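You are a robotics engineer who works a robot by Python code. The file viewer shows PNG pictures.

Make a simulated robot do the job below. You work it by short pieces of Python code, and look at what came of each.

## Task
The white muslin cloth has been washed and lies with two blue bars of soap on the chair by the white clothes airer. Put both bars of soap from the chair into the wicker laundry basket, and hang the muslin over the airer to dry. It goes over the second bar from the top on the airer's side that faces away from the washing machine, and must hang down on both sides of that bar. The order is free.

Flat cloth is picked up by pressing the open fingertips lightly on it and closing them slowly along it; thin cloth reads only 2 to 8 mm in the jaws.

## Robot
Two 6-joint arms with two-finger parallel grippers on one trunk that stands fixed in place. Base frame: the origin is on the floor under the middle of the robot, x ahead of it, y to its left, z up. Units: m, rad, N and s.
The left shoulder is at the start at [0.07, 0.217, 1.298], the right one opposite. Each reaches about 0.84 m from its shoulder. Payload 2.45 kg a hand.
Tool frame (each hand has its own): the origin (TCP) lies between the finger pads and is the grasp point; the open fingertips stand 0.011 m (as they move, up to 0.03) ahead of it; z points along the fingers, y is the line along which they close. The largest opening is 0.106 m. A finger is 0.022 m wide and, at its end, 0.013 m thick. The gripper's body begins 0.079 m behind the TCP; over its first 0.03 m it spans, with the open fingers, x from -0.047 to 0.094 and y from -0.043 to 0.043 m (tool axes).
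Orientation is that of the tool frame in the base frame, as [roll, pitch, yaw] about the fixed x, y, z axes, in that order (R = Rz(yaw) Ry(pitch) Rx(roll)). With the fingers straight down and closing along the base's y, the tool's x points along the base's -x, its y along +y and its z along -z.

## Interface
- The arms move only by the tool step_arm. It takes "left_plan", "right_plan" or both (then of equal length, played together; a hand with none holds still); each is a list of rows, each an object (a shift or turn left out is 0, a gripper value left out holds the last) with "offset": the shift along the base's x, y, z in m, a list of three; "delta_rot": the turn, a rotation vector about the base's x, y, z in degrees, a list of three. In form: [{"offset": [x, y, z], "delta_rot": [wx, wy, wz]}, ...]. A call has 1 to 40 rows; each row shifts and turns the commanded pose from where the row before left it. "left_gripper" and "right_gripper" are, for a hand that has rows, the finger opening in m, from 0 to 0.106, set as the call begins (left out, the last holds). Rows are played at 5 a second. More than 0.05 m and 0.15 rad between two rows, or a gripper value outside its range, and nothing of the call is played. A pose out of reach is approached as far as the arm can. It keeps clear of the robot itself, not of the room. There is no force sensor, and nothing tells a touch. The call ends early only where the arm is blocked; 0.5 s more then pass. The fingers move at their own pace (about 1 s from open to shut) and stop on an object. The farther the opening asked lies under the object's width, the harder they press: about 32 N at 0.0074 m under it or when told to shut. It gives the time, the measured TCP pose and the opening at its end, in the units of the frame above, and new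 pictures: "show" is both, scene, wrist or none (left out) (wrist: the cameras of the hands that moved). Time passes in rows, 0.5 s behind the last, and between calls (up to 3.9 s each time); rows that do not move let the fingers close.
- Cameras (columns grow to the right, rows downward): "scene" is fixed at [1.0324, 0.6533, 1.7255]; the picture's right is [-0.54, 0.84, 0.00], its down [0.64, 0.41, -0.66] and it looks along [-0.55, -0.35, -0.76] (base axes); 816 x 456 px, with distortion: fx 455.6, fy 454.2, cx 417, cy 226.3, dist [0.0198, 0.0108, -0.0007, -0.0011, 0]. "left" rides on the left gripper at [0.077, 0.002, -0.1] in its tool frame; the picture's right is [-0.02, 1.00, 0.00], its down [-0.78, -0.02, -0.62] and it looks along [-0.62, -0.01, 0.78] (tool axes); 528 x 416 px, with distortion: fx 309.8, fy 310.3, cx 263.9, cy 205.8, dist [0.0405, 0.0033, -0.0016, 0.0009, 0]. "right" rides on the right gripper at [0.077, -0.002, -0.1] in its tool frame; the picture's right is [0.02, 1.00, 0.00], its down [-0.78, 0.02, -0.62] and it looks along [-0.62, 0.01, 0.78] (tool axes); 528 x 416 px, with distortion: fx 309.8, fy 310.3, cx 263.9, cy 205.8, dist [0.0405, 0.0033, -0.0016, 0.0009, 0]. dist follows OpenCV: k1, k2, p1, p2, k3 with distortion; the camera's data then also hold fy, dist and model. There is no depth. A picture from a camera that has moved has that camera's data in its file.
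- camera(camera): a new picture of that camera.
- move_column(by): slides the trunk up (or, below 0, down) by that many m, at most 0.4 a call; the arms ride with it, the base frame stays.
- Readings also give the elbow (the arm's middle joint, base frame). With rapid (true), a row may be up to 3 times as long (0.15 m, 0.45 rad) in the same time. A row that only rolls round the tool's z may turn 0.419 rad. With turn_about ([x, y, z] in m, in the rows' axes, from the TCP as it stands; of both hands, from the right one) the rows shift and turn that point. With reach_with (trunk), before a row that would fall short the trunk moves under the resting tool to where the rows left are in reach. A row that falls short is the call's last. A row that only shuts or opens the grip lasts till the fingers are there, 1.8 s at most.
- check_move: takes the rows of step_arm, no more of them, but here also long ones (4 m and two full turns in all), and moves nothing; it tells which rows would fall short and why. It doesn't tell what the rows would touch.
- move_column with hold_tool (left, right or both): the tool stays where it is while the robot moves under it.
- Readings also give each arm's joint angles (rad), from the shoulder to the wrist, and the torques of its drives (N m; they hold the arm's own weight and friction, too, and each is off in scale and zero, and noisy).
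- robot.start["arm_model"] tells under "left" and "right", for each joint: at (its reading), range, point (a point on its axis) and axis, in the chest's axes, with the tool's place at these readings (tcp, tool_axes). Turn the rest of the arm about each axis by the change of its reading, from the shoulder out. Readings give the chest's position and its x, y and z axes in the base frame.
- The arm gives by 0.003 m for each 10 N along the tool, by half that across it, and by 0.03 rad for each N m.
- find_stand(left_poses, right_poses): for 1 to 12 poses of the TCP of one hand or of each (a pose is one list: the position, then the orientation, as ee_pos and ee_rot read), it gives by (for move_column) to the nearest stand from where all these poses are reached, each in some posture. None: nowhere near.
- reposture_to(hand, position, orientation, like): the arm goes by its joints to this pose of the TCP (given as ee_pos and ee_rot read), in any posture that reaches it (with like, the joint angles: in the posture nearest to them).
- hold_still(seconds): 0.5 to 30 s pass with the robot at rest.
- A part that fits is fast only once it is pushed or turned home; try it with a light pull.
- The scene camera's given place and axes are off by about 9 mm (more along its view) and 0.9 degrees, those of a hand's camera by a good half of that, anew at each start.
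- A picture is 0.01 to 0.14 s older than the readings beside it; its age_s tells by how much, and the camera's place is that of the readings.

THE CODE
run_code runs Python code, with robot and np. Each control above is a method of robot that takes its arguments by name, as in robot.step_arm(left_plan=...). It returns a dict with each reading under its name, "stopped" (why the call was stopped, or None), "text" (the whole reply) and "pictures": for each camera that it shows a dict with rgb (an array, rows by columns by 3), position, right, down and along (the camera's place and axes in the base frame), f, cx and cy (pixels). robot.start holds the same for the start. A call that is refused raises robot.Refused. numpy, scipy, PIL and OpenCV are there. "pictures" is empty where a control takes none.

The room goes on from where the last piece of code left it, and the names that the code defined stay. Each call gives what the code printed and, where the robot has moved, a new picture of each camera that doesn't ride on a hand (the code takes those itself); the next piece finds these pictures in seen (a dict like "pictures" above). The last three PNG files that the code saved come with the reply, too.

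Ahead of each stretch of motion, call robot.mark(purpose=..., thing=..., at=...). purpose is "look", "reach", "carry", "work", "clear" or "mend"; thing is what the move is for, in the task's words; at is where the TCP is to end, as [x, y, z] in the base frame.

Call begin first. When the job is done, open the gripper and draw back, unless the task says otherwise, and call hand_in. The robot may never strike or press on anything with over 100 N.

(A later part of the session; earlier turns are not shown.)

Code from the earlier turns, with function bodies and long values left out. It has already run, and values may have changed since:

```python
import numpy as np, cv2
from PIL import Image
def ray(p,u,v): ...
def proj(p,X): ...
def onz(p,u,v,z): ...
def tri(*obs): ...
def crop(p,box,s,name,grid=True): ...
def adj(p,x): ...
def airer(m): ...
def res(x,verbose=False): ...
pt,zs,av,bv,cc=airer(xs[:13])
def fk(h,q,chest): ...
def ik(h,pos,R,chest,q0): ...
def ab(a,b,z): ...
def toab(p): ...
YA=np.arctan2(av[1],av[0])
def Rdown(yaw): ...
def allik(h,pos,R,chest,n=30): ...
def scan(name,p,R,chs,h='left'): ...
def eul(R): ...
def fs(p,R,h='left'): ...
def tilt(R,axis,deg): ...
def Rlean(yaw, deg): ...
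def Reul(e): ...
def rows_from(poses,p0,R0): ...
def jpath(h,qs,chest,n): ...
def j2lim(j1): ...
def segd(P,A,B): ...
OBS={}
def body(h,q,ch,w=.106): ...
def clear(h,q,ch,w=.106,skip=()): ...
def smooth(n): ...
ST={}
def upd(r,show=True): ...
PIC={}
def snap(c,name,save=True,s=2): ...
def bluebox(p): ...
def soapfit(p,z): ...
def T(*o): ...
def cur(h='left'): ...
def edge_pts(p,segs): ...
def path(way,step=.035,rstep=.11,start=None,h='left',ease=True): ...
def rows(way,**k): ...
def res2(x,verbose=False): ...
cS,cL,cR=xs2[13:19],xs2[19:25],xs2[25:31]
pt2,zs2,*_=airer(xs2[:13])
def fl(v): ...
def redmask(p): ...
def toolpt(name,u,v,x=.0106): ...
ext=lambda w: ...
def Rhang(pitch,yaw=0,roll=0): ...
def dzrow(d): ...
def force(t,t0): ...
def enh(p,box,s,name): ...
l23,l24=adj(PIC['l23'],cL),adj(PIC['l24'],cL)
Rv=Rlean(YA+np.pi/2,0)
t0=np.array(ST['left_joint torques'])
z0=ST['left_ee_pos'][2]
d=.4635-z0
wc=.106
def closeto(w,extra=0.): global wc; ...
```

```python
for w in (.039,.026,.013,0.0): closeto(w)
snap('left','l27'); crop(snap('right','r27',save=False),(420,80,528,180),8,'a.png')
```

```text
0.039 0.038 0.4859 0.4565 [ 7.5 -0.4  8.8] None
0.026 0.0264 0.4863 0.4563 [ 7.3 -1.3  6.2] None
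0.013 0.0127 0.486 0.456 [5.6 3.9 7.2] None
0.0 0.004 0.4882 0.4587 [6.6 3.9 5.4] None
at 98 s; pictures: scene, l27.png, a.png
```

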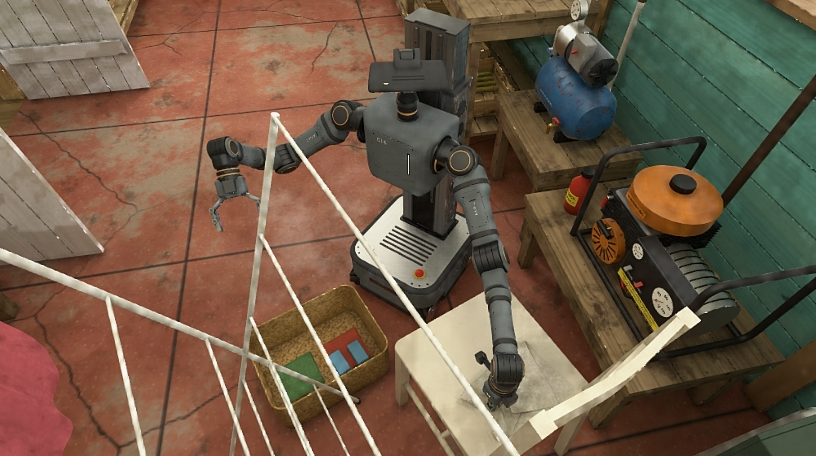

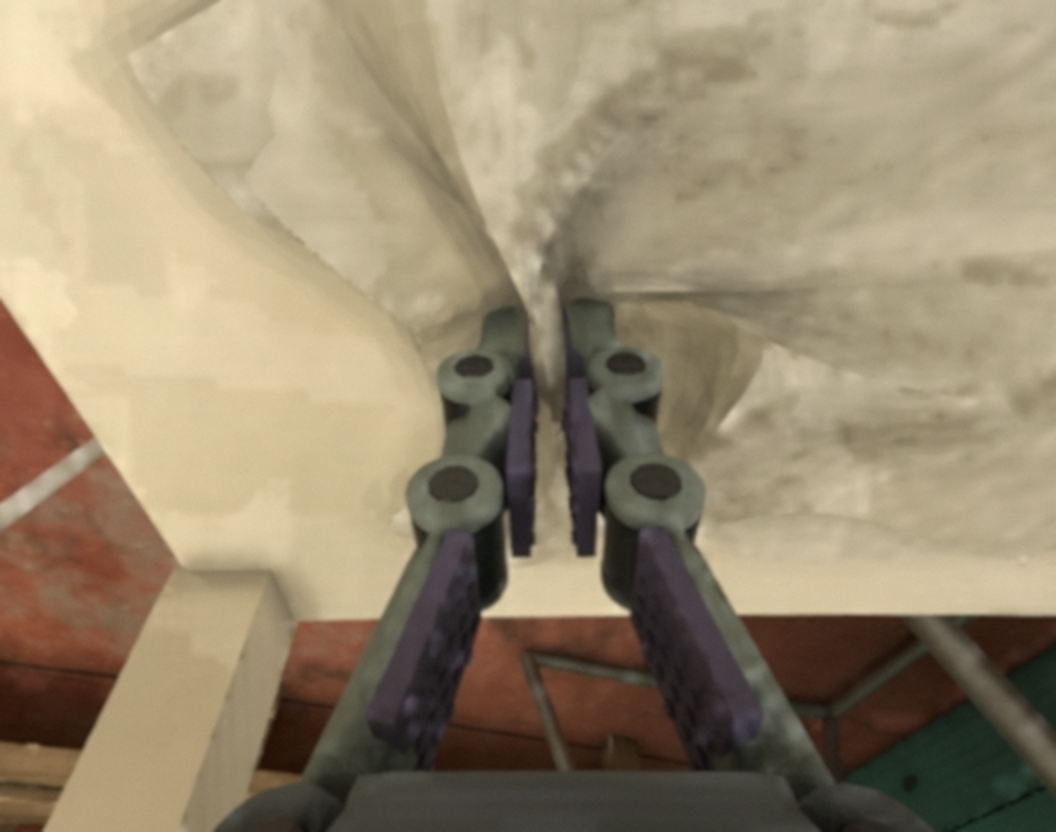

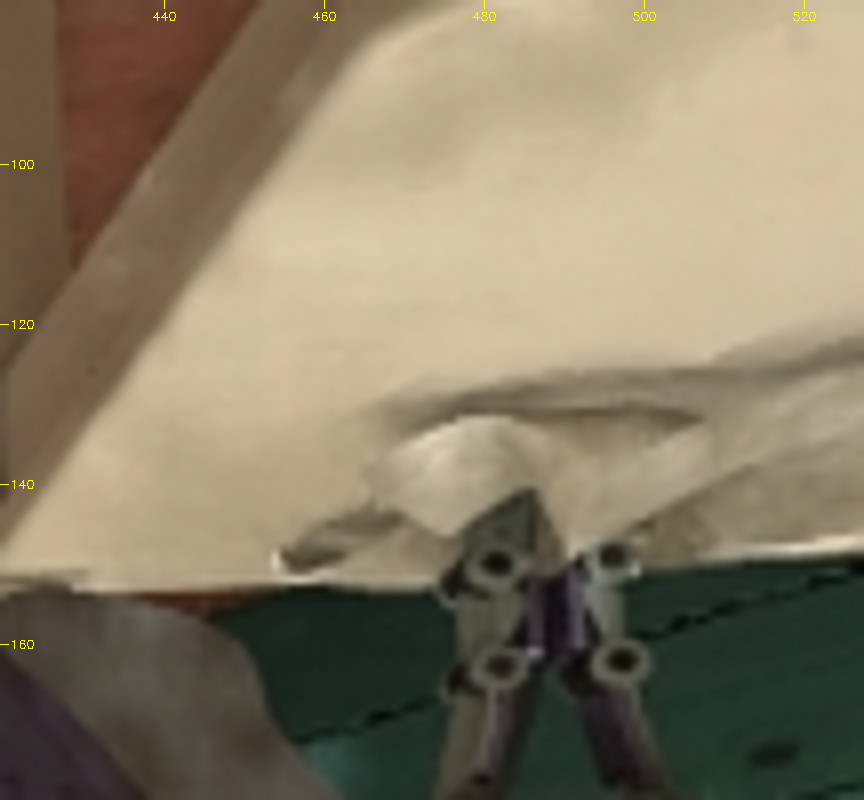

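```python
robot.mark(purpose='carry',thing='white muslin cloth up off the chair',at=fl(cur()[0]+[0,0,.38]))
upd(robot.move_column(by=.38)); print(ST['left_joint torques'])
snap('left','l28'); snap('right','r28'); crop(snap('scene','s28',save=False),(420,240,660,456),4,'b.png')
```

```text
stopped: None t 103.4 L ab [0.2237 0.7657 0.8637] rot [3.134, 0.008, -2.012] w 0.0024 q [0.853, 0.74, 0.0, 0.731, 0.457, -1.707, 0.597] chest 1.1855
[13.9, 10.27, -0.29, 7.0, -0.78, -0.66, 0.06]
at 106 s; pictures: scene, l28.png, r28.png, b.png
```

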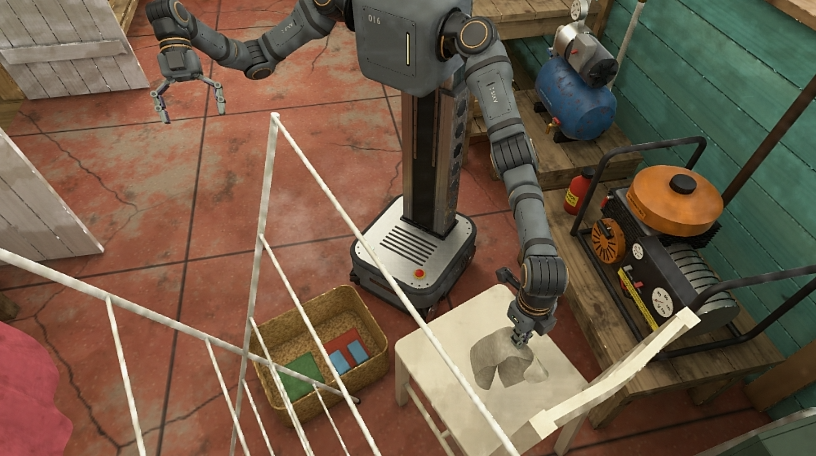

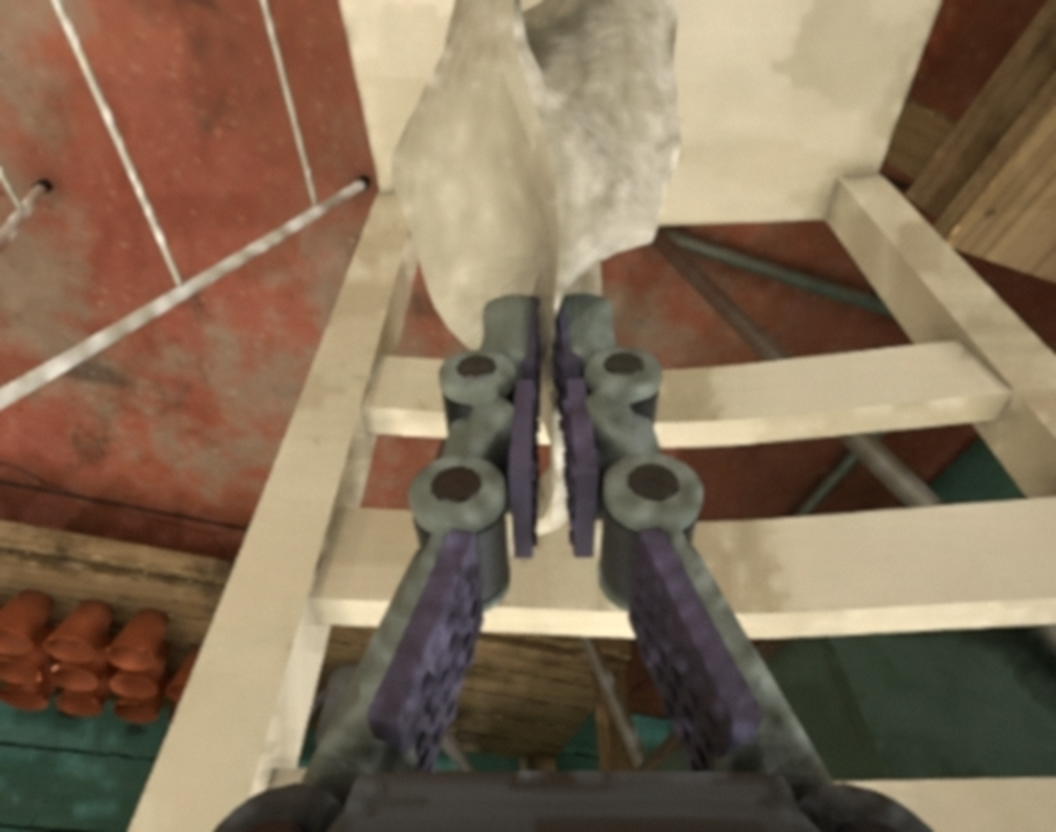

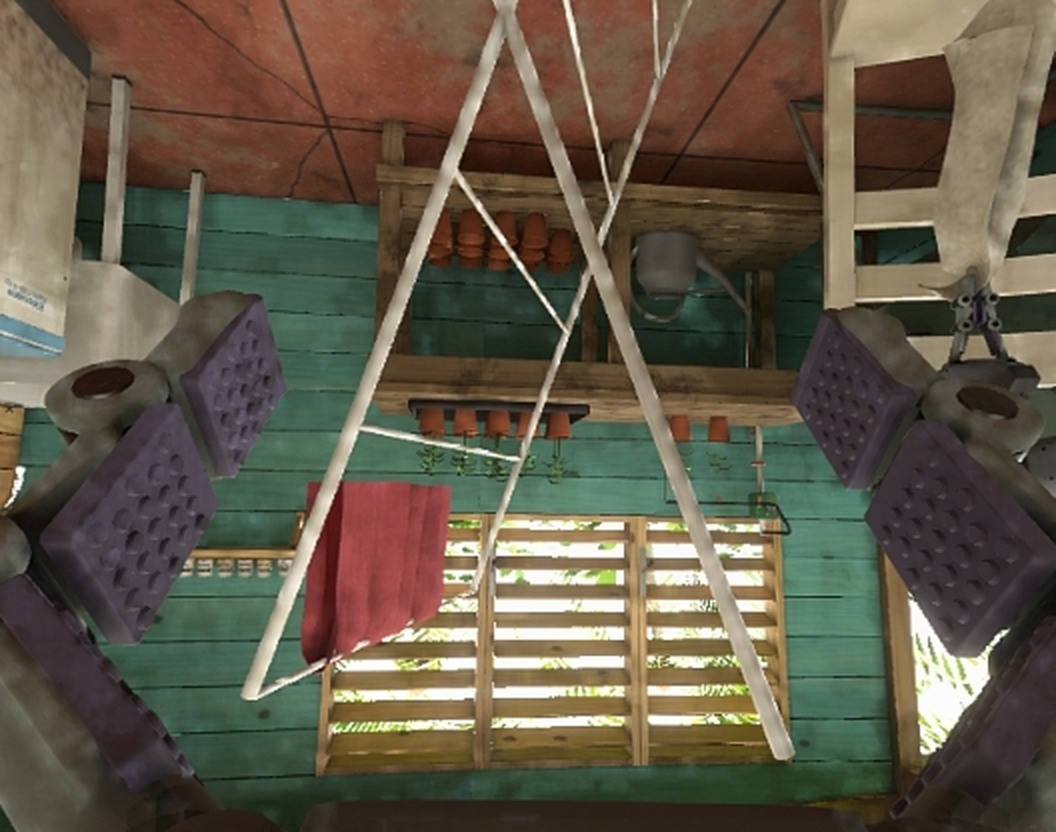

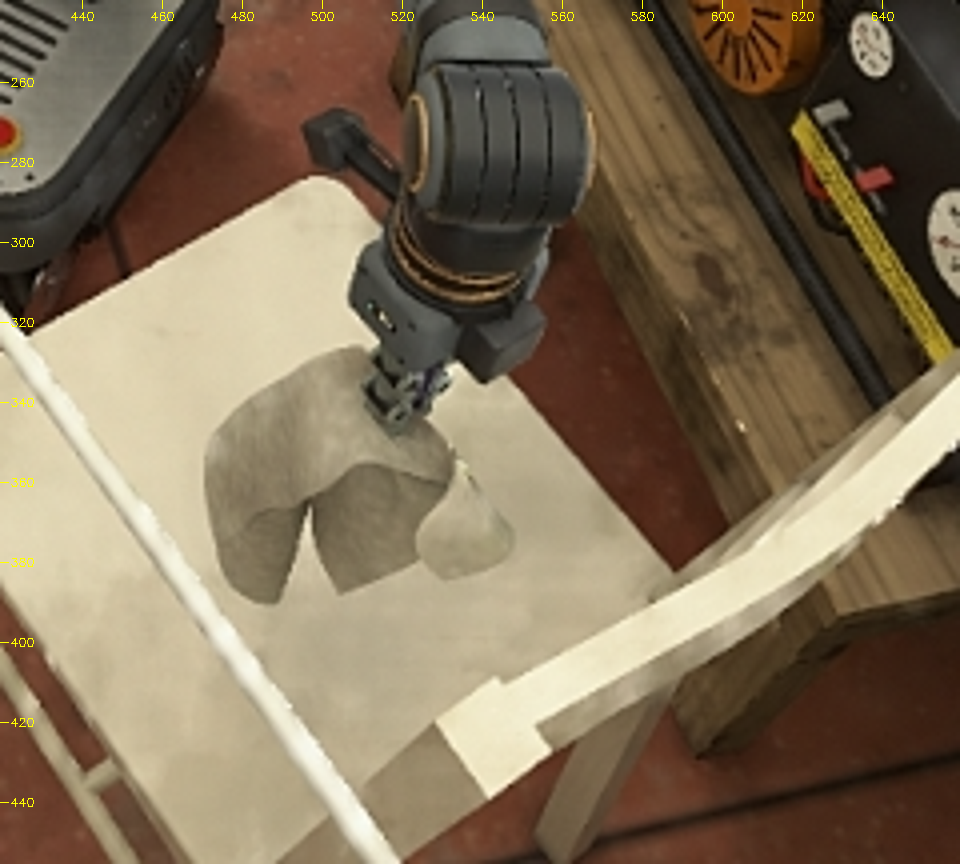

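```python
snap('left','l29'); p=snap('right','r29',save=False); s29=snap('scene','s29',save=False)
a=np.array(Image.fromarray(p['rgb']).crop((400,0,528,200)).resize((128*6,200*6),Image.BICUBIC)); crop(p,(400,0,528,200),6,'a.png'); crop(s29,(450,300,570,420),8,'b.png')
r29=adj(p,cR); s29=adj(s29,cS); l29=adj(PIC['l29'],cL)
def onb(c,u,v,b):
    o,d=ray(c,u,v); return toab(o+d*(b-o@bv)/(d@bv))
pp,RRt=cur(); print('tip',toab(pp+RRt@[0,0,.03]),proj(r29,pp+RRt@[0,0,.03]),proj(s29,pp+RRt@[0,0,.03]))
for b in (.65,.7,.765,.83): print(b,onb(r29,473,22,b),onb(r29,515,12,b),onb(r29,500,0,b),onb(r29,461,143,b))
```

```text
tip [0.2235 0.7659 0.8337] [[486.2619 136.6796]] [[516.0068 341.6737]]
0.65 [0.2848 0.65   0.6058] [0.2072 0.65   0.599 ] [0.2329 0.65   0.5654] [0.3191 0.65   0.8809]
0.7 [0.2648 0.7    0.5721] [0.182  0.7    0.5648] [0.2094 0.7    0.529 ] [0.3014 0.7    0.8656]
0.765 [0.2388 0.765  0.5283] [0.1493 0.765  0.5204] [0.179  0.765  0.4817] [0.2784 0.765  0.8457]
0.83 [0.2129 0.83   0.4844] [0.1166 0.83   0.4759] [0.1485 0.83   0.4343] [0.2554 0.83   0.8258]
at 112 s; pictures: l29.png, a.png, b.png
```

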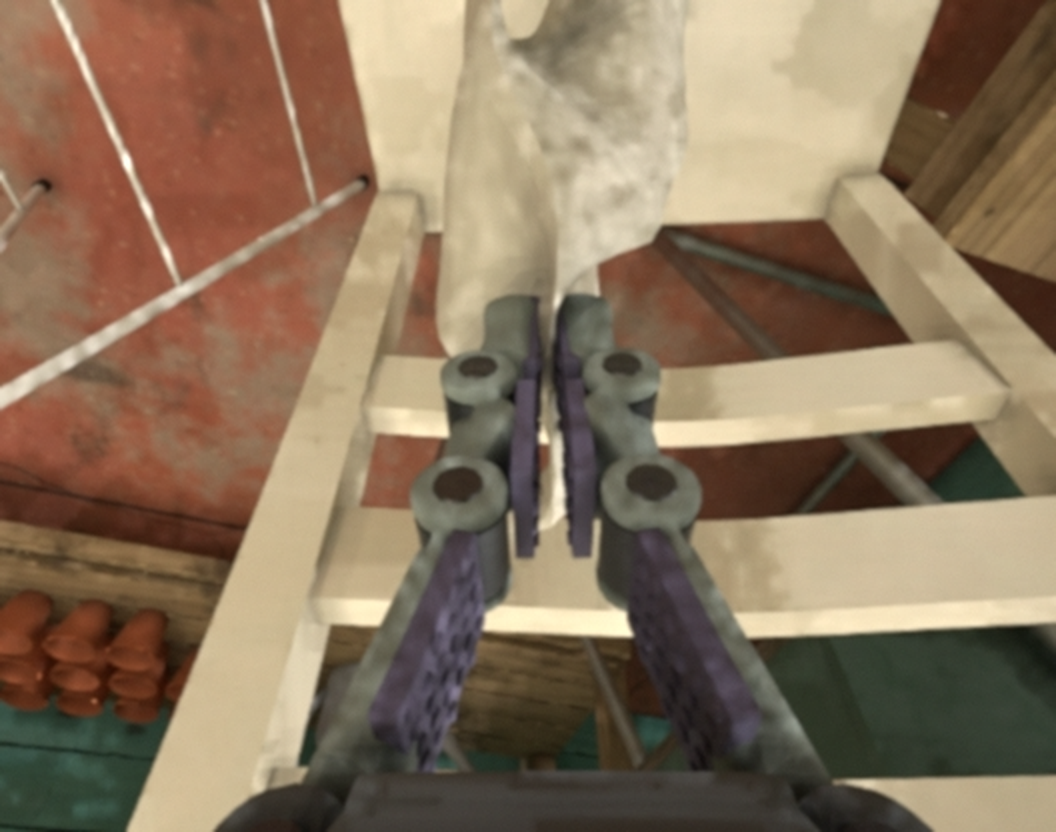

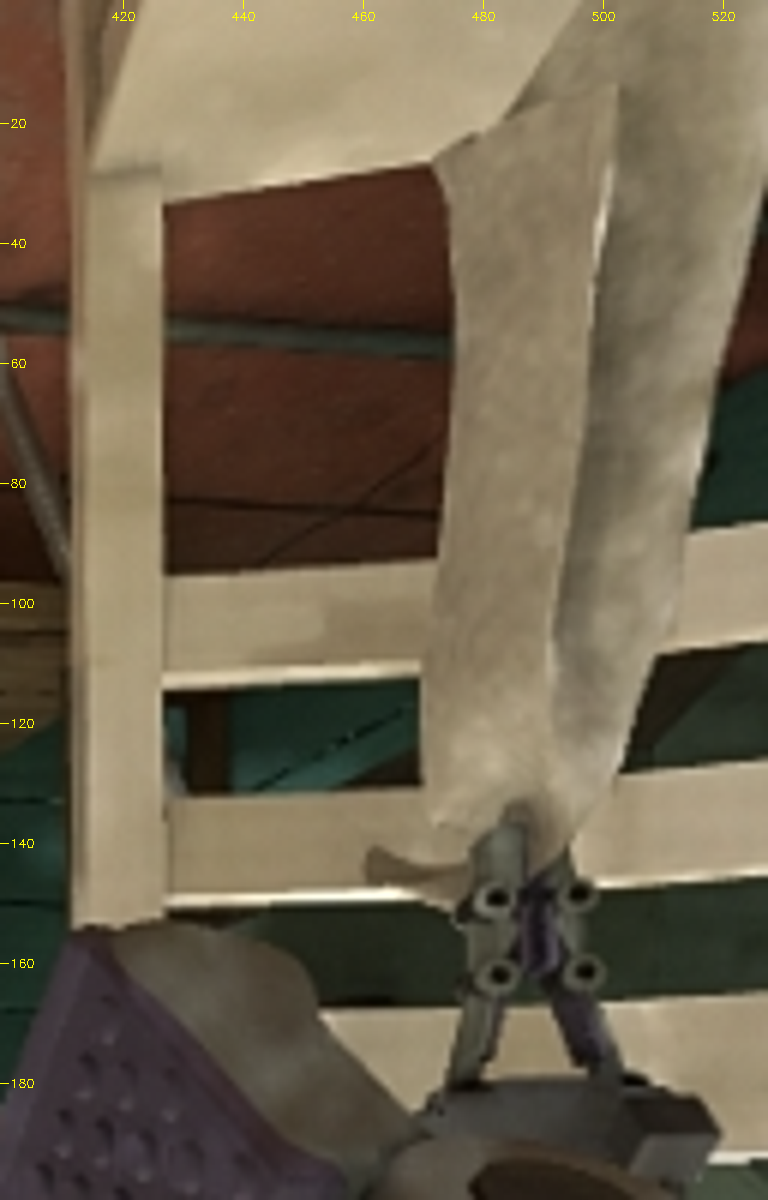

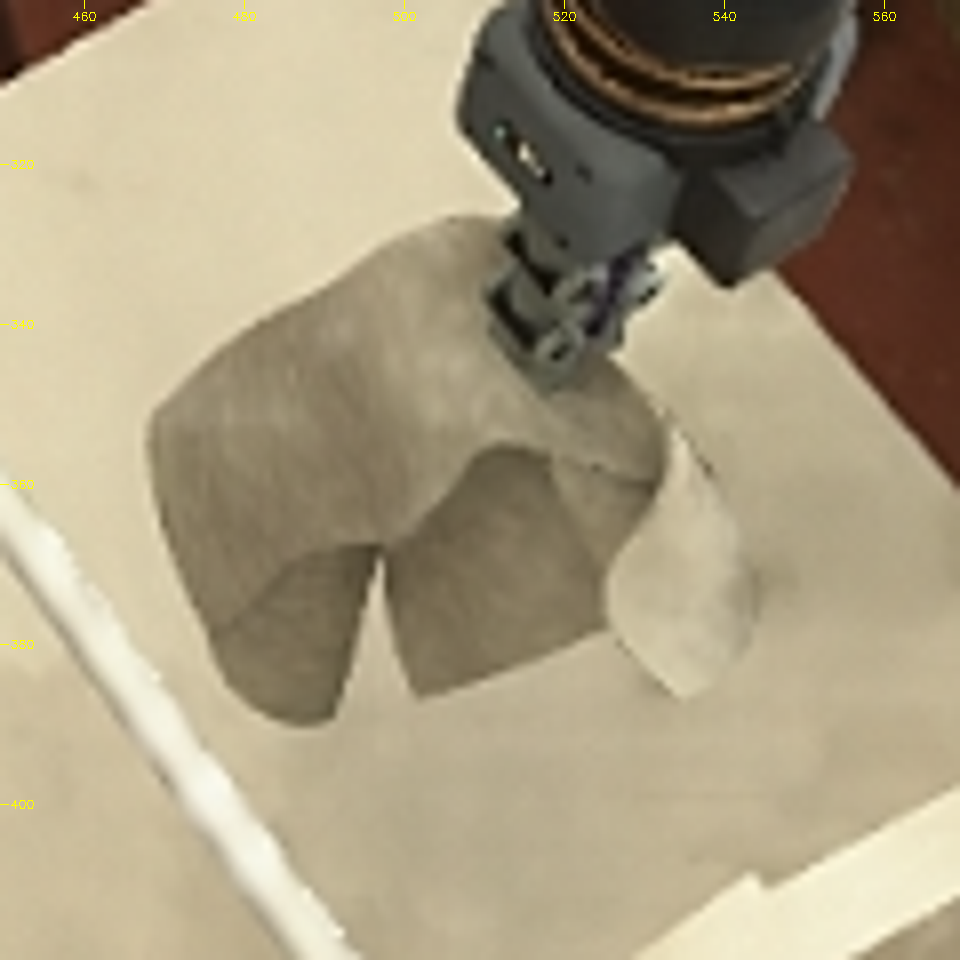

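```python
ss,tt=np.meshgrid(np.linspace(0,.29,146),np.linspace(0,.38,191))
ds=np.where(ss<.02,.02-ss,np.where(ss>.09,ss-.09,0)); rr=np.hypot(ds,np.maximum(np.abs(tt-.095)-.011,0))
print([(d,round(float((rr<d).mean()),2)) for d in (.1,.12,.14,.16,.18,.2,.22)],rr.max())
pt,zs=pt2,zs2
for fr in 'AB':
    for sd in (-1,1): OBS[f'post{fr}{sd}']=(pt(fr,sd,0),pt(fr,sd,1.297),.008)
    for i in range(6): OBS[f'bar{fr}{i}']=(pt(fr,-1,zs[i]),pt(fr,1,zs[i]),.004)
def sim(way,**k):
    q=np.array(ST['left_joint angles']); ch=ST['chest position'][2]; off=cur()[0]-fk('left',q,ch)[0]
    for i,(p,R) in enumerate(path(way,**k)):
        q,e=ik('left',p-off,R,ch,q)
        if i%2: print(i,toab(p).round(3),q.round(2),round(e,4),clear('left',q,ch,0.004))
entry=(ab(.41,.62,1.195),Rhang(8,8))
wayA=[(ab(.25,.74,.96),Rhang(72,2)),(ab(.33,.675,1.11),Rhang(35,5)),entry]
wayB=[(ab(.58,.60,1.195),Rhang(4,8)),(ab(.69,.575,1.17),Rhang(4,10)),(ab(.705,.57,1.12),Rhang(14,10)),(ab(.70,.57,1.085),Rhang(22,10))]
sim(wayA+wayB,step=.03,rstep=.1)
rw=rows(wayA+wayB,step=.04,rstep=.14); print(len(rw),robot.check_move(left_plan=rw)['text'])
```

```text
[(0.1, 0.32), (0.12, 0.39), (0.14, 0.47), (0.16, 0.54), (0.18, 0.63), (0.2, 0.72), (0.22, 0.79)] 0.33922853653547486
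1 [0.232 0.758 0.893] [ 0.78  0.8   0.    0.9   0.62 -1.75  0.68] 0.0 ('back5', 0.127)
3 [0.241 0.748 0.929] [ 0.7   0.88  0.    1.05  0.83 -1.75  0.78] 0.0 ('back5', 0.146)
5 [0.255 0.736 0.969] [ 0.63  0.98  0.    1.2   1.05 -1.7   0.89] 0.0 ('back5', 0.172)
7 [0.275 0.72  1.007] [ 0.53  1.09  0.    1.34  1.27 -1.55  1.01] 0.0 ('back7', 0.197)
9 [0.297 0.702 1.049] [ 0.42  1.23  0.    1.47  1.5  -1.33  1.11] 0.0 ('back7', 0.226)
11 [0.321 0.682 1.093] [ 0.24  1.45  0.    1.58  1.77 -0.99  1.16] 0.0 ('barB4', 0.234)
13 [0.351 0.661 1.132] [ 0.15  1.57  0.    1.68  1.92 -0.68  1.19] 0.0033 ('barB5', 0.194)
15 [0.385 0.637 1.168] [ 0.23  1.44  0.    1.78  1.69 -0.55  1.36] 0.0 ('barB5', 0.142)
17 [0.426 0.618 1.195] [ 0.46  1.05  0.    1.79  1.28 -0.69  1.46] 0.0 ('barB5', 0.092)
19 [0.486 0.611 1.195] [ 0.66  0.69  0.    1.65  1.04 -0.86  1.34] 0.0 ('barB5', 0.068)
21 [0.544 0.604 1.195] [ 0.8   0.46  0.    1.48  0.9  -0.87  1.22] 0.0 ('barB5', 0.053)
23 [0.598 0.596 1.191] [ 0.92  0.31  0.    1.29  0.81 -0.81  1.12] 0.0 ('barB5', 0.047)
25 [0.648 0.585 1.18 ] [ 1.02  0.2   0.    1.08  0.74 -0.71  1.05] 0.0 ('barB5', 0.05)
27 [0.691 0.575 1.167] [ 1.14  0.12  0.    0.83  0.72 -0.59  0.96] 0.0 ('postB-1', 0.05)
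29 [0.703 0.571 1.127] [ 1.2   0.09  0.    0.69  0.63 -0.63  0.99] 0.0 ('postB-1', 0.045)
31 [0.702 0.57  1.097] [ 1.23  0.09  0.    0.61  0.55 -0.69  1.04] 0.0 ('barB4', 0.025)
25 left hand would fall short: row 10 (row 10: the arm can't take that pose from this posture; short by 0.011 m and 0.052 rad; another posture of the arm reaches the last pose; with reach_with the robot looks for a place from which the rows are in reach)
at 116 s; pictures: scene
```

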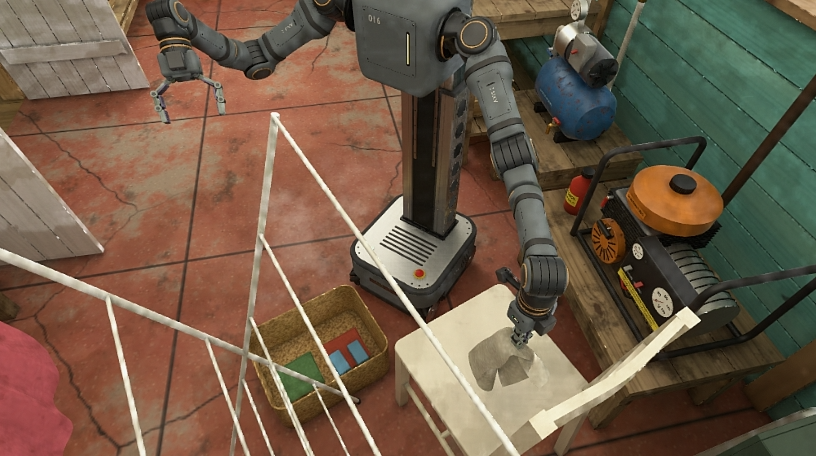

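```python
entry=(ab(.455,.615,1.19),Rhang(8,8))
wayA=[(ab(.28,.73,.96),Rhang(70,3)),(ab(.385,.66,1.11),Rhang(33,6)),entry]
sim(wayA,step=.022,rstep=.075)
rw=rows(wayA,step=.022,rstep=.075); c=robot.check_move(left_plan=rw)['text']; print(len(rw),c)
if c.startswith('every'):
    robot.mark(purpose='carry',thing='white muslin cloth to the second bar of the airer',at=fl(entry[0]))
    upd(robot.step_arm(left_plan=rw))
    snap('left','l30'); snap('right','r30')
```

```text
1 [0.235 0.759 0.883] [ 0.81  0.77  0.    0.85  0.56 -1.74  0.66] 0.0 ('back5', 0.123)
3 [0.249 0.75  0.907] [ 0.76  0.81  0.    0.97  0.69 -1.75  0.74] 0.0 ('back5', 0.137)
5 [0.266 0.739 0.935] [ 0.72  0.85  0.    1.08  0.83 -1.74  0.83] 0.0 ('back5', 0.156)
7 [0.285 0.727 0.967] [ 0.68  0.9   0.    1.2   0.97 -1.69  0.93] 0.0 ('back5', 0.179)
9 [0.307 0.712 0.998] [ 0.63  0.95  0.    1.31  1.11 -1.6   1.03] 0.0 ('back7', 0.203)
11 [0.33  0.697 1.031] [ 0.59  1.    0.    1.41  1.22 -1.48  1.12] 0.0 ('back8', 0.225)
13 [0.353 0.681 1.064] [ 0.56  1.03  0.    1.5   1.3  -1.35  1.19] 0.0 ('barB4', 0.202)
15 [0.375 0.666 1.096] [ 0.55  1.04  0.    1.57  1.33 -1.22  1.26] 0.0 ('barB4', 0.18)
17 [0.397 0.652 1.124] [ 0.54  1.03  0.    1.63  1.33 -1.1   1.31] 0.0 ('barB4', 0.166)
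19 [0.417 0.639 1.147] [ 0.54  0.99  0.    1.68  1.29 -0.99  1.36] 0.0 ('barB5', 0.141)
21 [0.435 0.628 1.167] [ 0.55  0.93  0.    1.71  1.23 -0.91  1.38] 0.0 ('barB5', 0.116)
23 [0.449 0.619 1.183] [ 0.56  0.87  0.    1.72  1.17 -0.85  1.4 ] 0.0 ('barB5', 0.094)
25 every row is in reach
stopped: None t 126.6 L ab [0.4542 0.6121 1.1893] rot [-1.705, 0.001, -1.878] w 0.0029 q [0.564, 0.848, 0.0, 1.731, 1.15, -0.81, 1.4] chest 1.1856
at 128 s; pictures: scene, l30.png, r30.png
```

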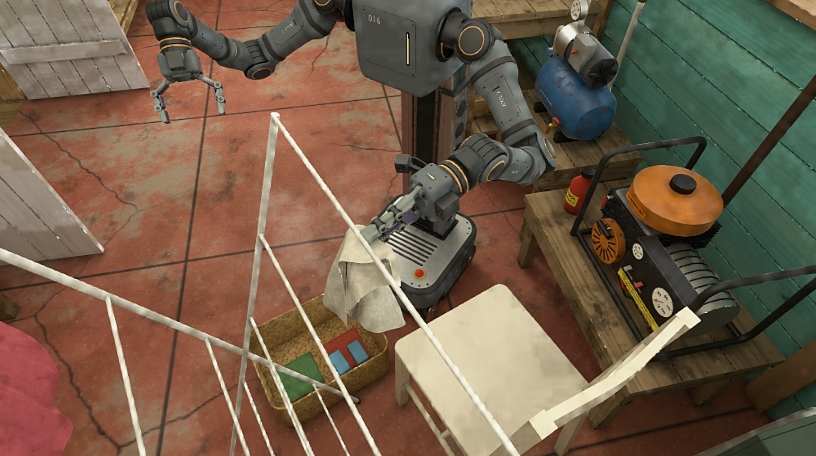

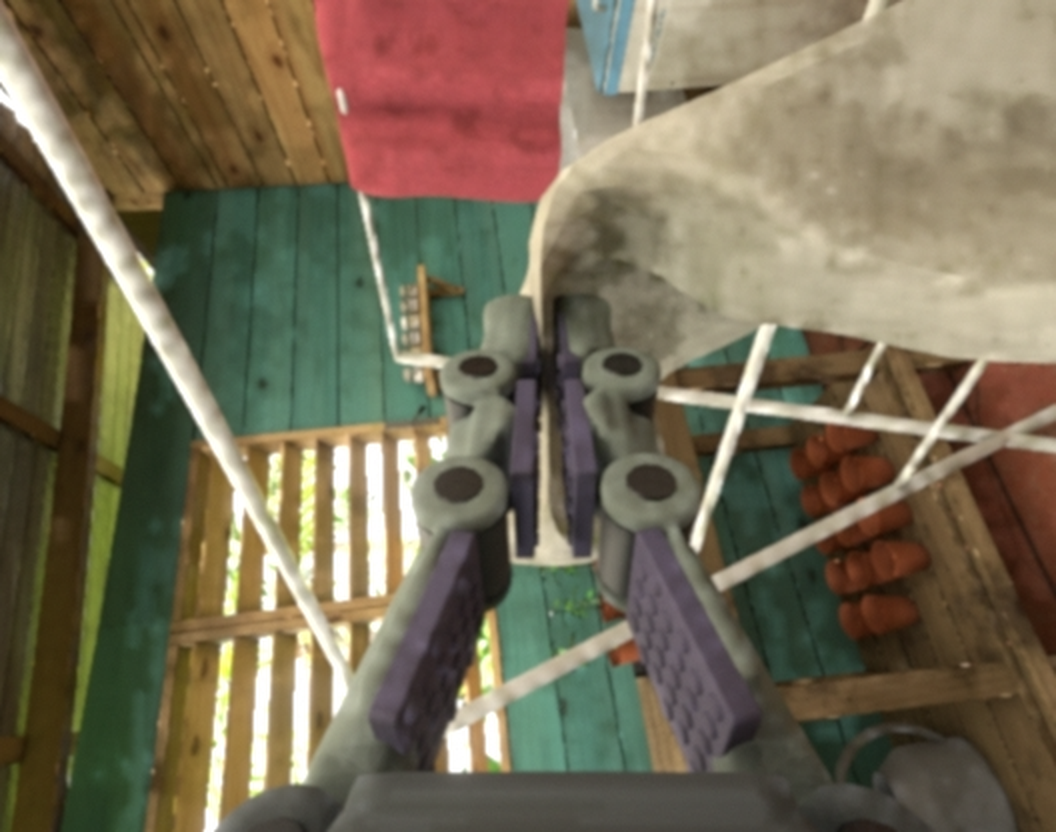

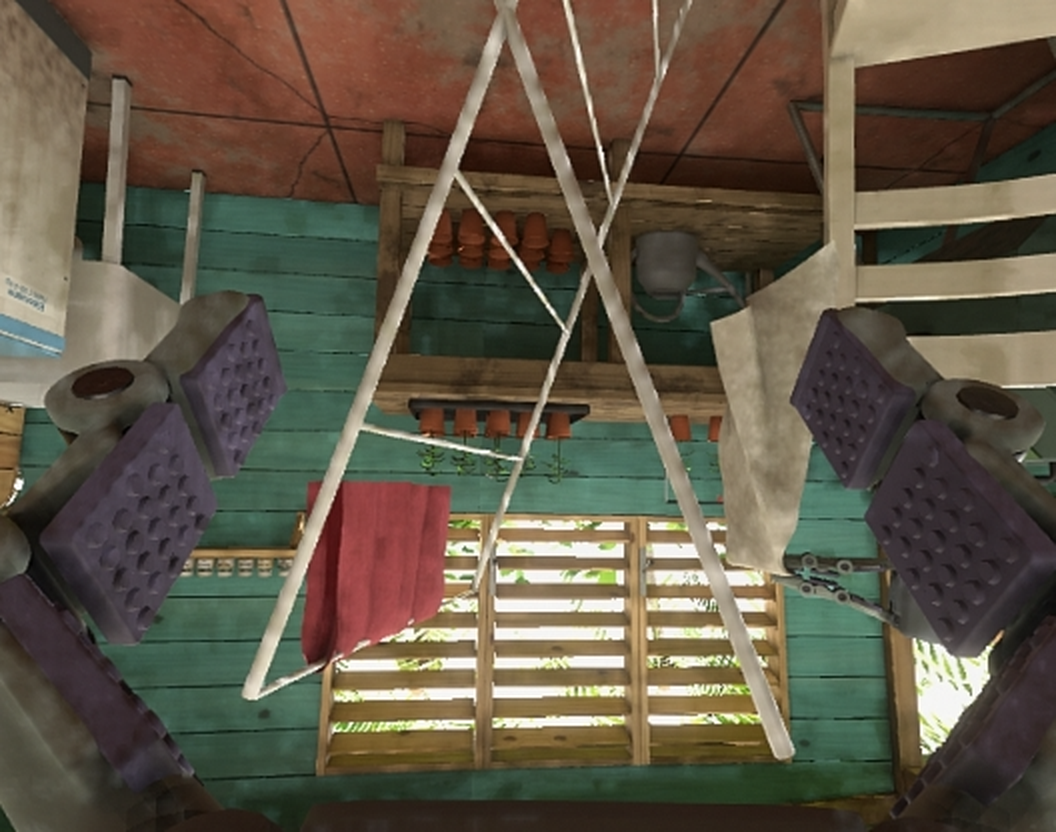

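```python
l30=adj(PIC['l30'],cL); r30=adj(PIC['r30'],cR); s30=adj(seen['scene'],cS)
im=cv2.resize(PIC['l30']['rgb'],None,fx=2,fy=2).copy()
for k in ('barB4','barB5','postB1','barB3'):
    A,B,_=OBS[k]; Q=np.array([A+(B-A)*s for s in np.linspace(0,1,40)]); Q=Q[((Q-l30['position'])@l30['along'])>.08]
    for u,v in proj(l30,Q):
        if abs(u)<2000 and abs(v)<2000: cv2.circle(im,(int(2*u+.5),int(2*v+.5)),3,(0,255,0),-1)
Image.fromarray(im).save('a.png')
crop(s30,(290,140,490,350),5,'b.png'); crop(r30,(320,100,480,340),4,'c.png')
print('corner',T((r30,355.5,162),(s30,325,305)),T((r30,416,120),(s30,405,324)))
for b in (.5,.55,.6): print(b,onb(r30,355.5,162,b),onb(r30,416,120,b),onb(r30,364,281,b))
```

```text
corner (array([0.5444, 0.5359, 0.9413]), [0.0014, 0.0014]) (array([0.4094, 0.6083, 0.838 ]), [0.0065, 0.0065])
0.5 [0.5479 0.5    0.9507] [0.4414 0.5    0.8782] [0.5387 0.5    1.1703]
0.55 [0.5449 0.55   0.9374] [0.4295 0.55   0.8589] [0.5349 0.55   1.1753]
0.6 [0.5419 0.6    0.9241] [0.4177 0.6    0.8395] [0.5311 0.6    1.1804]
at 128 s; pictures: a.png, b.png, c.png
```

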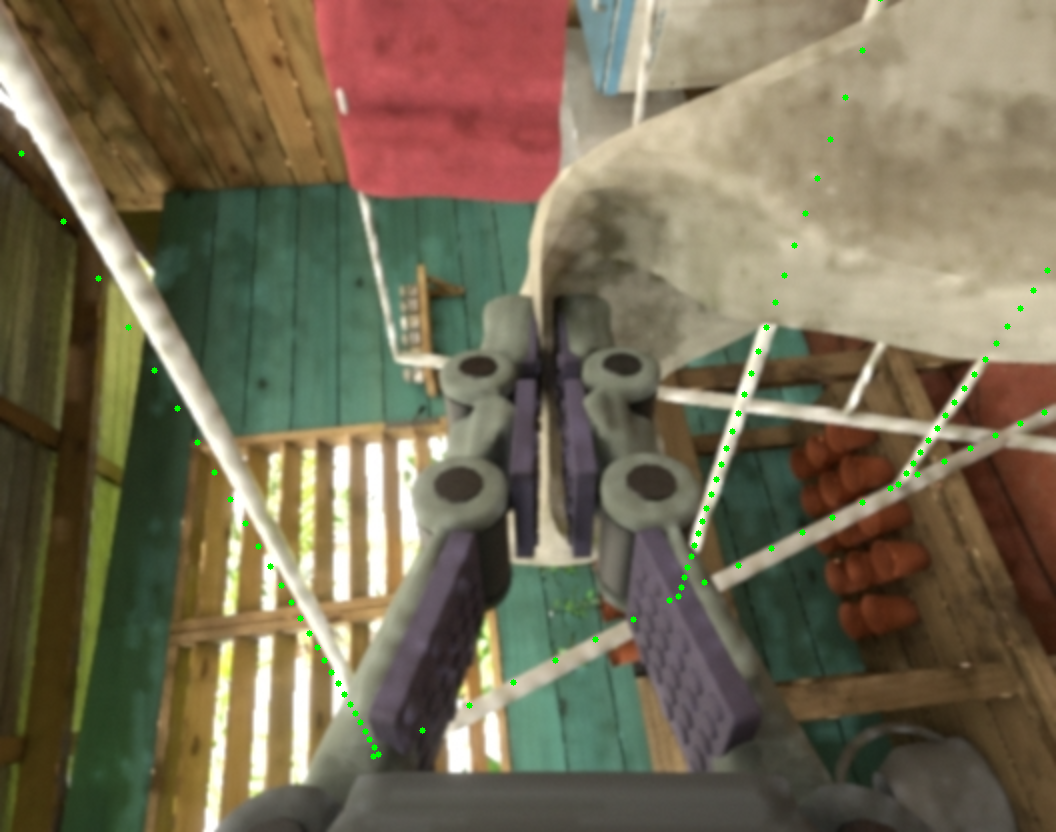

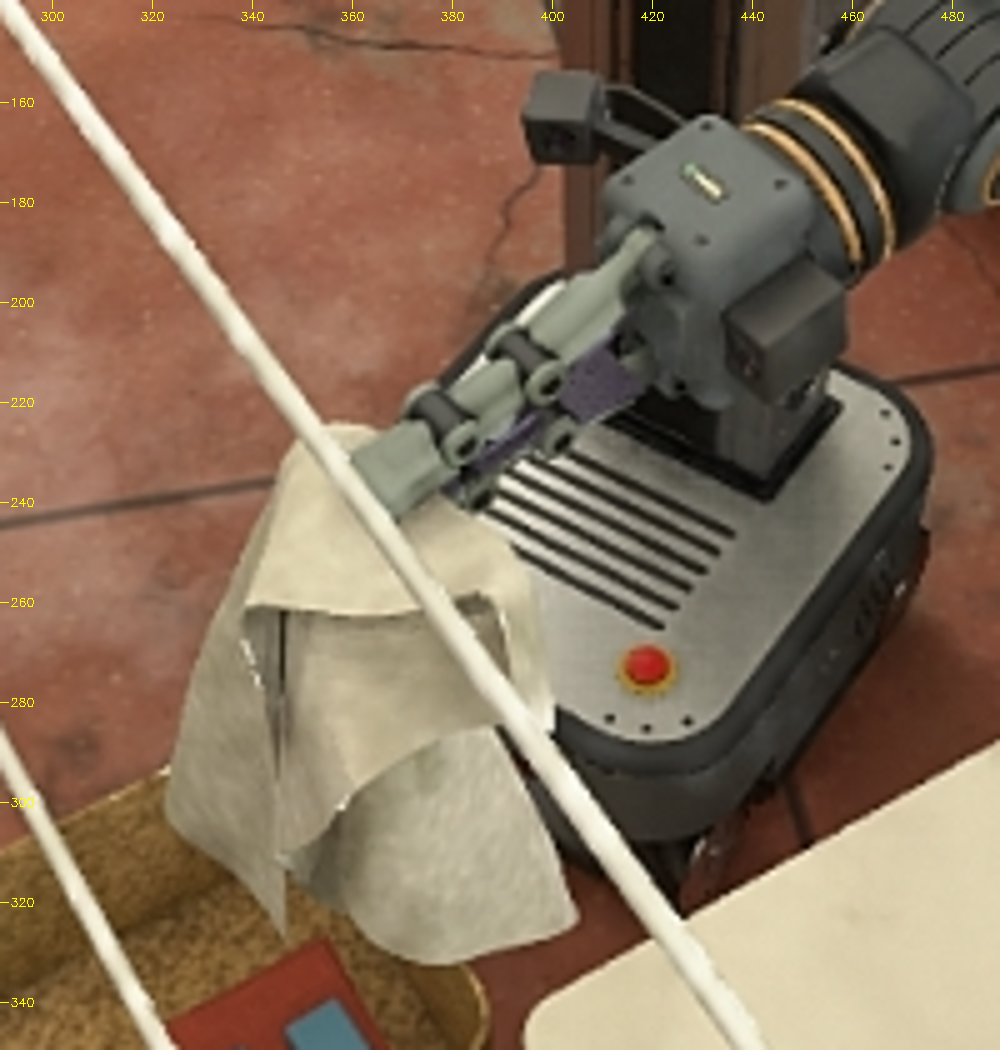

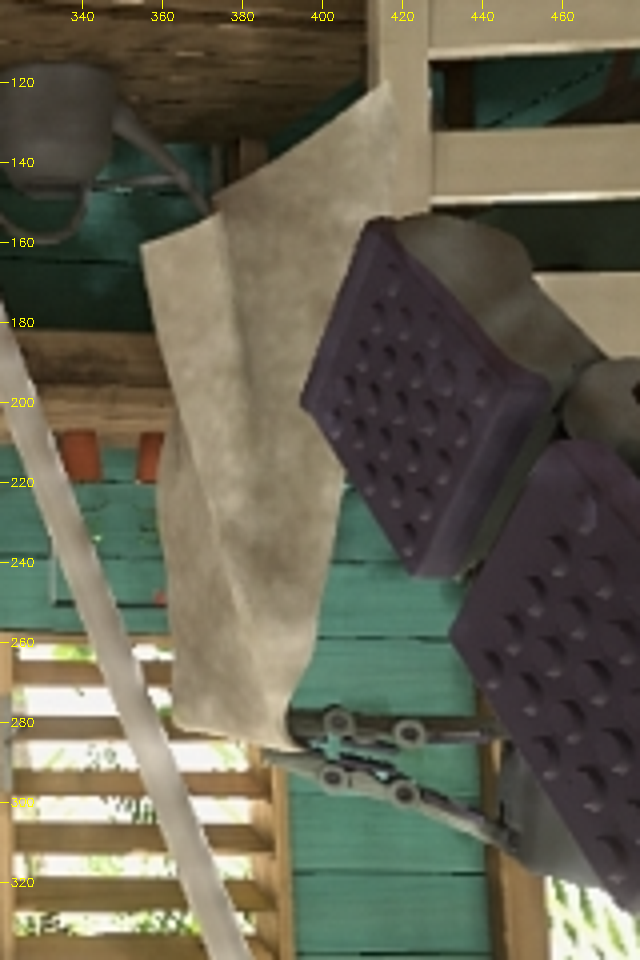

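```python
OBS['barB5']=(OBS['barB5'][0]+ab(.005,0,-.009),OBS['barB5'][1]+ab(.005,0,-.009),.004)
wayB=[(ab(.565,.60,1.188),Rhang(4,8)),(ab(.635,.59,1.18),Rhang(5,9)),(ab(.682,.578,1.15),Rhang(10,10)),(ab(.702,.572,1.12),Rhang(16,10)),(ab(.704,.57,1.10),Rhang(20,10))]
sim(wayB,step=.016,rstep=.05)
rw=rows(wayB,step=.016,rstep=.05); c=robot.check_move(left_plan=rw)['text']; print(len(rw),c)
if c.startswith('every'):
    robot.mark(purpose='carry',thing='white muslin cloth over the second bar of the airer',at=fl(wayB[-1][0]))
    upd(robot.step_arm(left_plan=rw)); print(ST['left_joint torques'])
    snap('left','l31'); p=snap('right','r31',save=False); crop(p,(220,100,440,340),4,'c.png'); crop(snap('scene','s31',save=False),(200,200,440,456),4,'b.png')
```

```text
1 [0.471 0.61  1.189] [ 0.62  0.75  0.    1.69  1.09 -0.85  1.37] 0.0 ('barB5', 0.072)
3 [0.493 0.608 1.189] [ 0.67  0.65  0.    1.64  1.02 -0.87  1.32] 0.0 ('barB5', 0.064)
5 [0.519 0.605 1.189] [ 0.73  0.55  0.    1.56  0.95 -0.87  1.27] 0.0 ('barB5', 0.055)
7 [0.548 0.602 1.188] [ 0.8   0.45  0.    1.47  0.9  -0.85  1.2 ] 0.0 ('barB5', 0.051)
9 [0.579 0.598 1.186] [ 0.87  0.36  0.    1.36  0.85 -0.83  1.15] 0.0 ('barB5', 0.043)
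11 [0.61  0.594 1.183] [ 0.94  0.28  0.    1.24  0.79 -0.79  1.1 ] 0.0 ('barB5', 0.044)
13 [0.64  0.589 1.177] [ 1.01  0.22  0.    1.1   0.74 -0.75  1.06] 0.0 ('barB5', 0.044)
15 [0.665 0.582 1.161] [ 1.08  0.16  0.    0.96  0.68 -0.72  1.05] 0.0 ('barB5', 0.045)
17 [0.686 0.577 1.144] [ 1.15  0.12  0.    0.81  0.63 -0.69  1.03] 0.0 ('barB5', 0.046)
19 [0.699 0.573 1.124] [ 1.22  0.1   0.    0.67  0.6  -0.68  1.02] 0.0 ('barB5', 0.046)
21 [0.703 0.571 1.107] [ 1.26  0.09  0.    0.58  0.57 -0.68  1.02] 0.0 ('barB4', 0.035)
23 every row is in reach
stopped: None t 138.0 L ab [0.7054 0.572  1.1011] rot [-1.918, 0.002, -1.842] w 0.002 q [1.279, 0.087, 0.0, 0.529, 0.569, -0.675, 1.005] chest 1.1853
[22.08, 0.72, -0.18, 9.75, 0.57, 0.92, 0.03]
at 140 s; pictures: scene, l31.png, c.png, b.png
```

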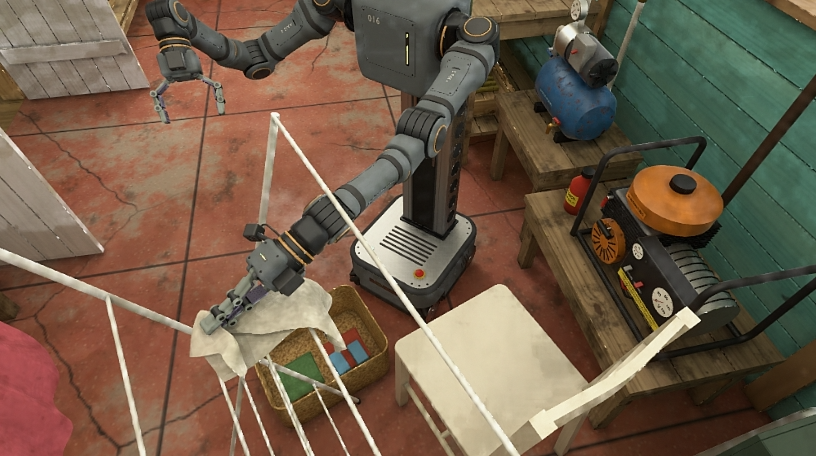

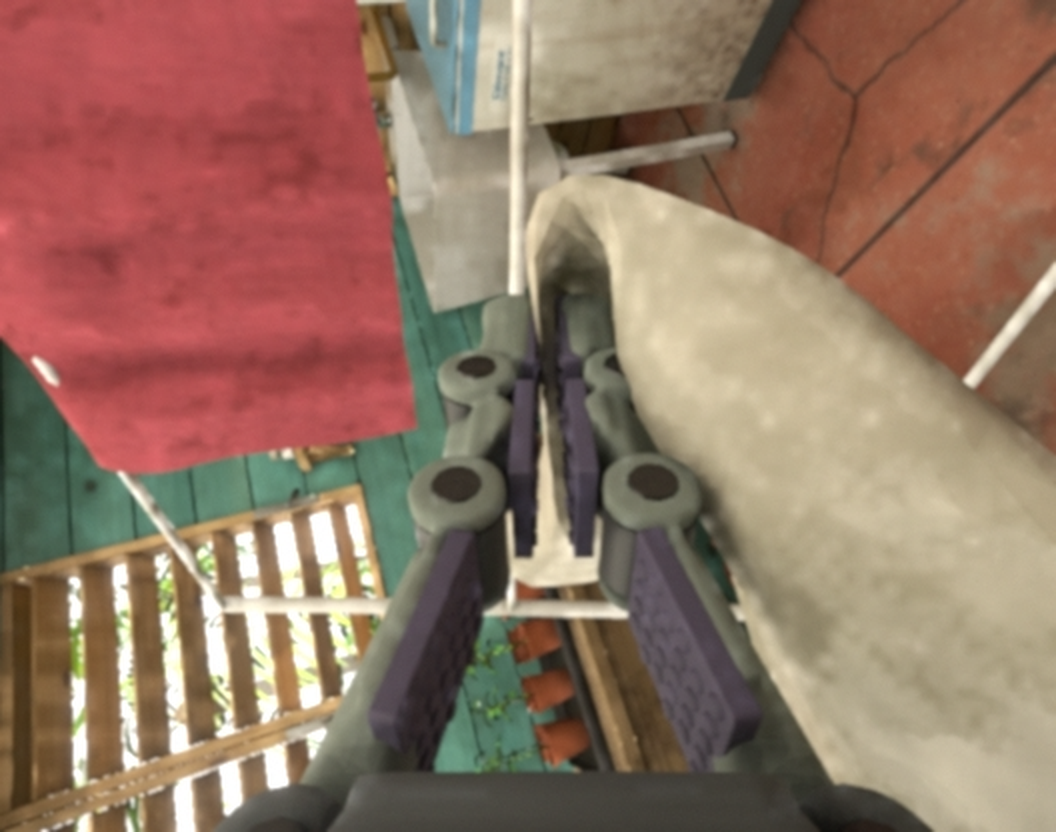

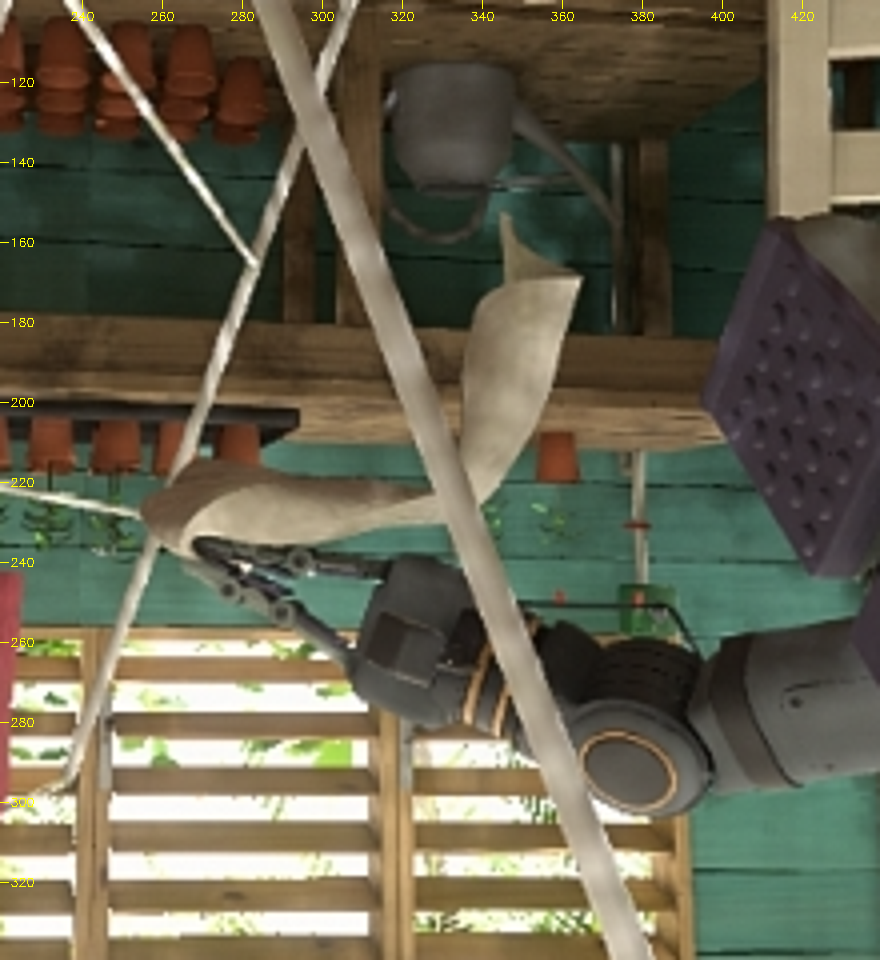

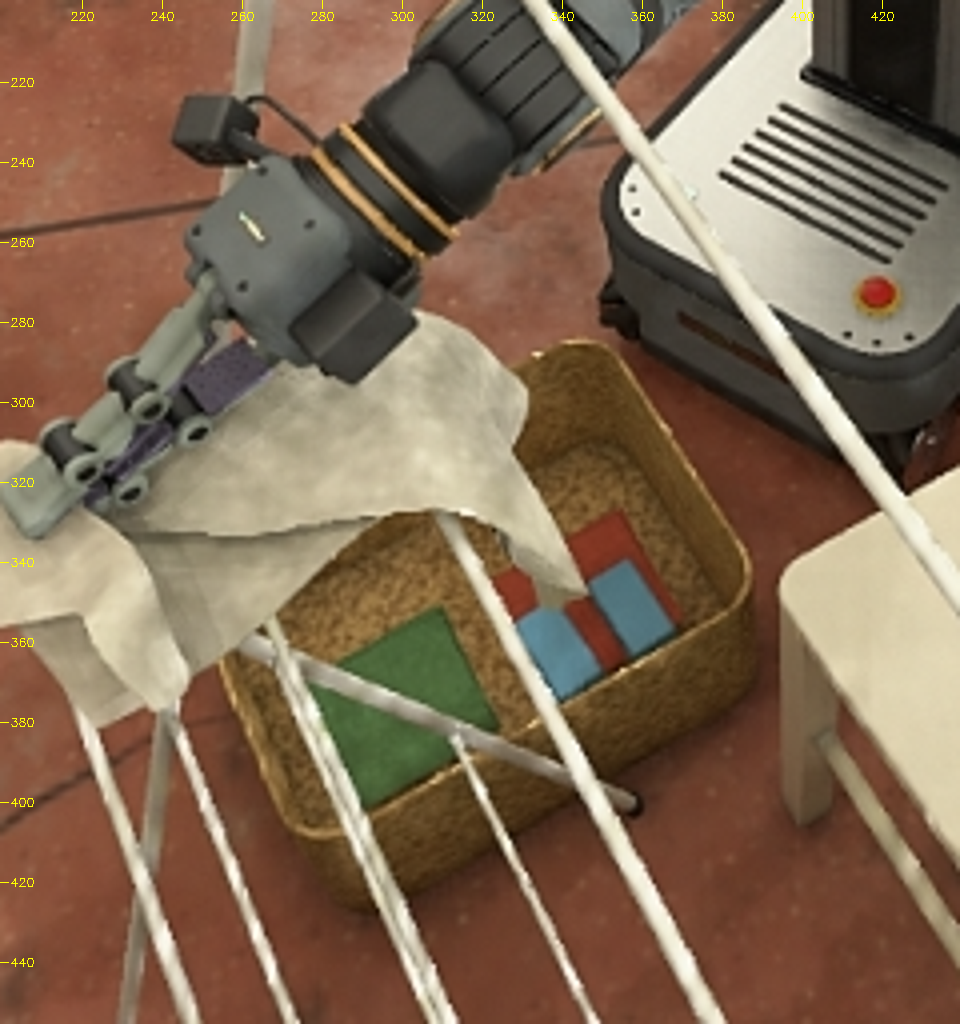

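```python
r31=adj(PIC['r31'],cR); s31=adj(PIC['s31'],cS)
print(T((r31,346,153),(s31,334,351)),T((r31,365,169),(s31,345,348)),T((r31,365,169),(s31,331,298)))
way=[(ab(.683,.571,1.09),Rhang(28,10))]
sim(way,step=.007,rstep=.035); rw=rows(way,step=.007,rstep=.035); c=robot.check_move(left_plan=rw)['text']; print(len(rw),c)
if c.startswith('every'):
    robot.mark(purpose='carry',thing='white muslin cloth over the second bar of the airer',at=fl(way[-1][0]))
    upd(robot.step_arm(left_plan=rw)); crop(snap('right','r32',save=False),(220,100,440,340),4,'c.png'); snap('left','l32')
    crop(snap('scene','s32',save=False),(170,200,410,456),4,'b.png')
```

```text
(array([0.5637, 0.6121, 0.8992]), [0.0023, 0.0023]) (array([0.5344, 0.6321, 0.9315]), [0.015, 0.015]) (array([0.5282, 0.537 , 0.9565]), [0.0003, 0.0003])
1 [0.697 0.572 1.097] [ 1.26  0.09  0.    0.59  0.5  -0.76  1.07] 0.0 ('barB4', 0.03)
3 [0.687 0.571 1.092] [ 1.24  0.1   0.    0.64  0.45 -0.86  1.12] 0.0 ('barB4', 0.031)
5 every row is in reach
stopped: None t 147.1 L ab [0.6809 0.5705 1.0909] rot [-2.061, 0.002, -1.84] w 0.0032 q [1.23, 0.103, 0.0, 0.681, 0.438, -0.897, 1.136] chest 1.1853
at 150 s; pictures: scene, c.png, l32.png, b.png
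```

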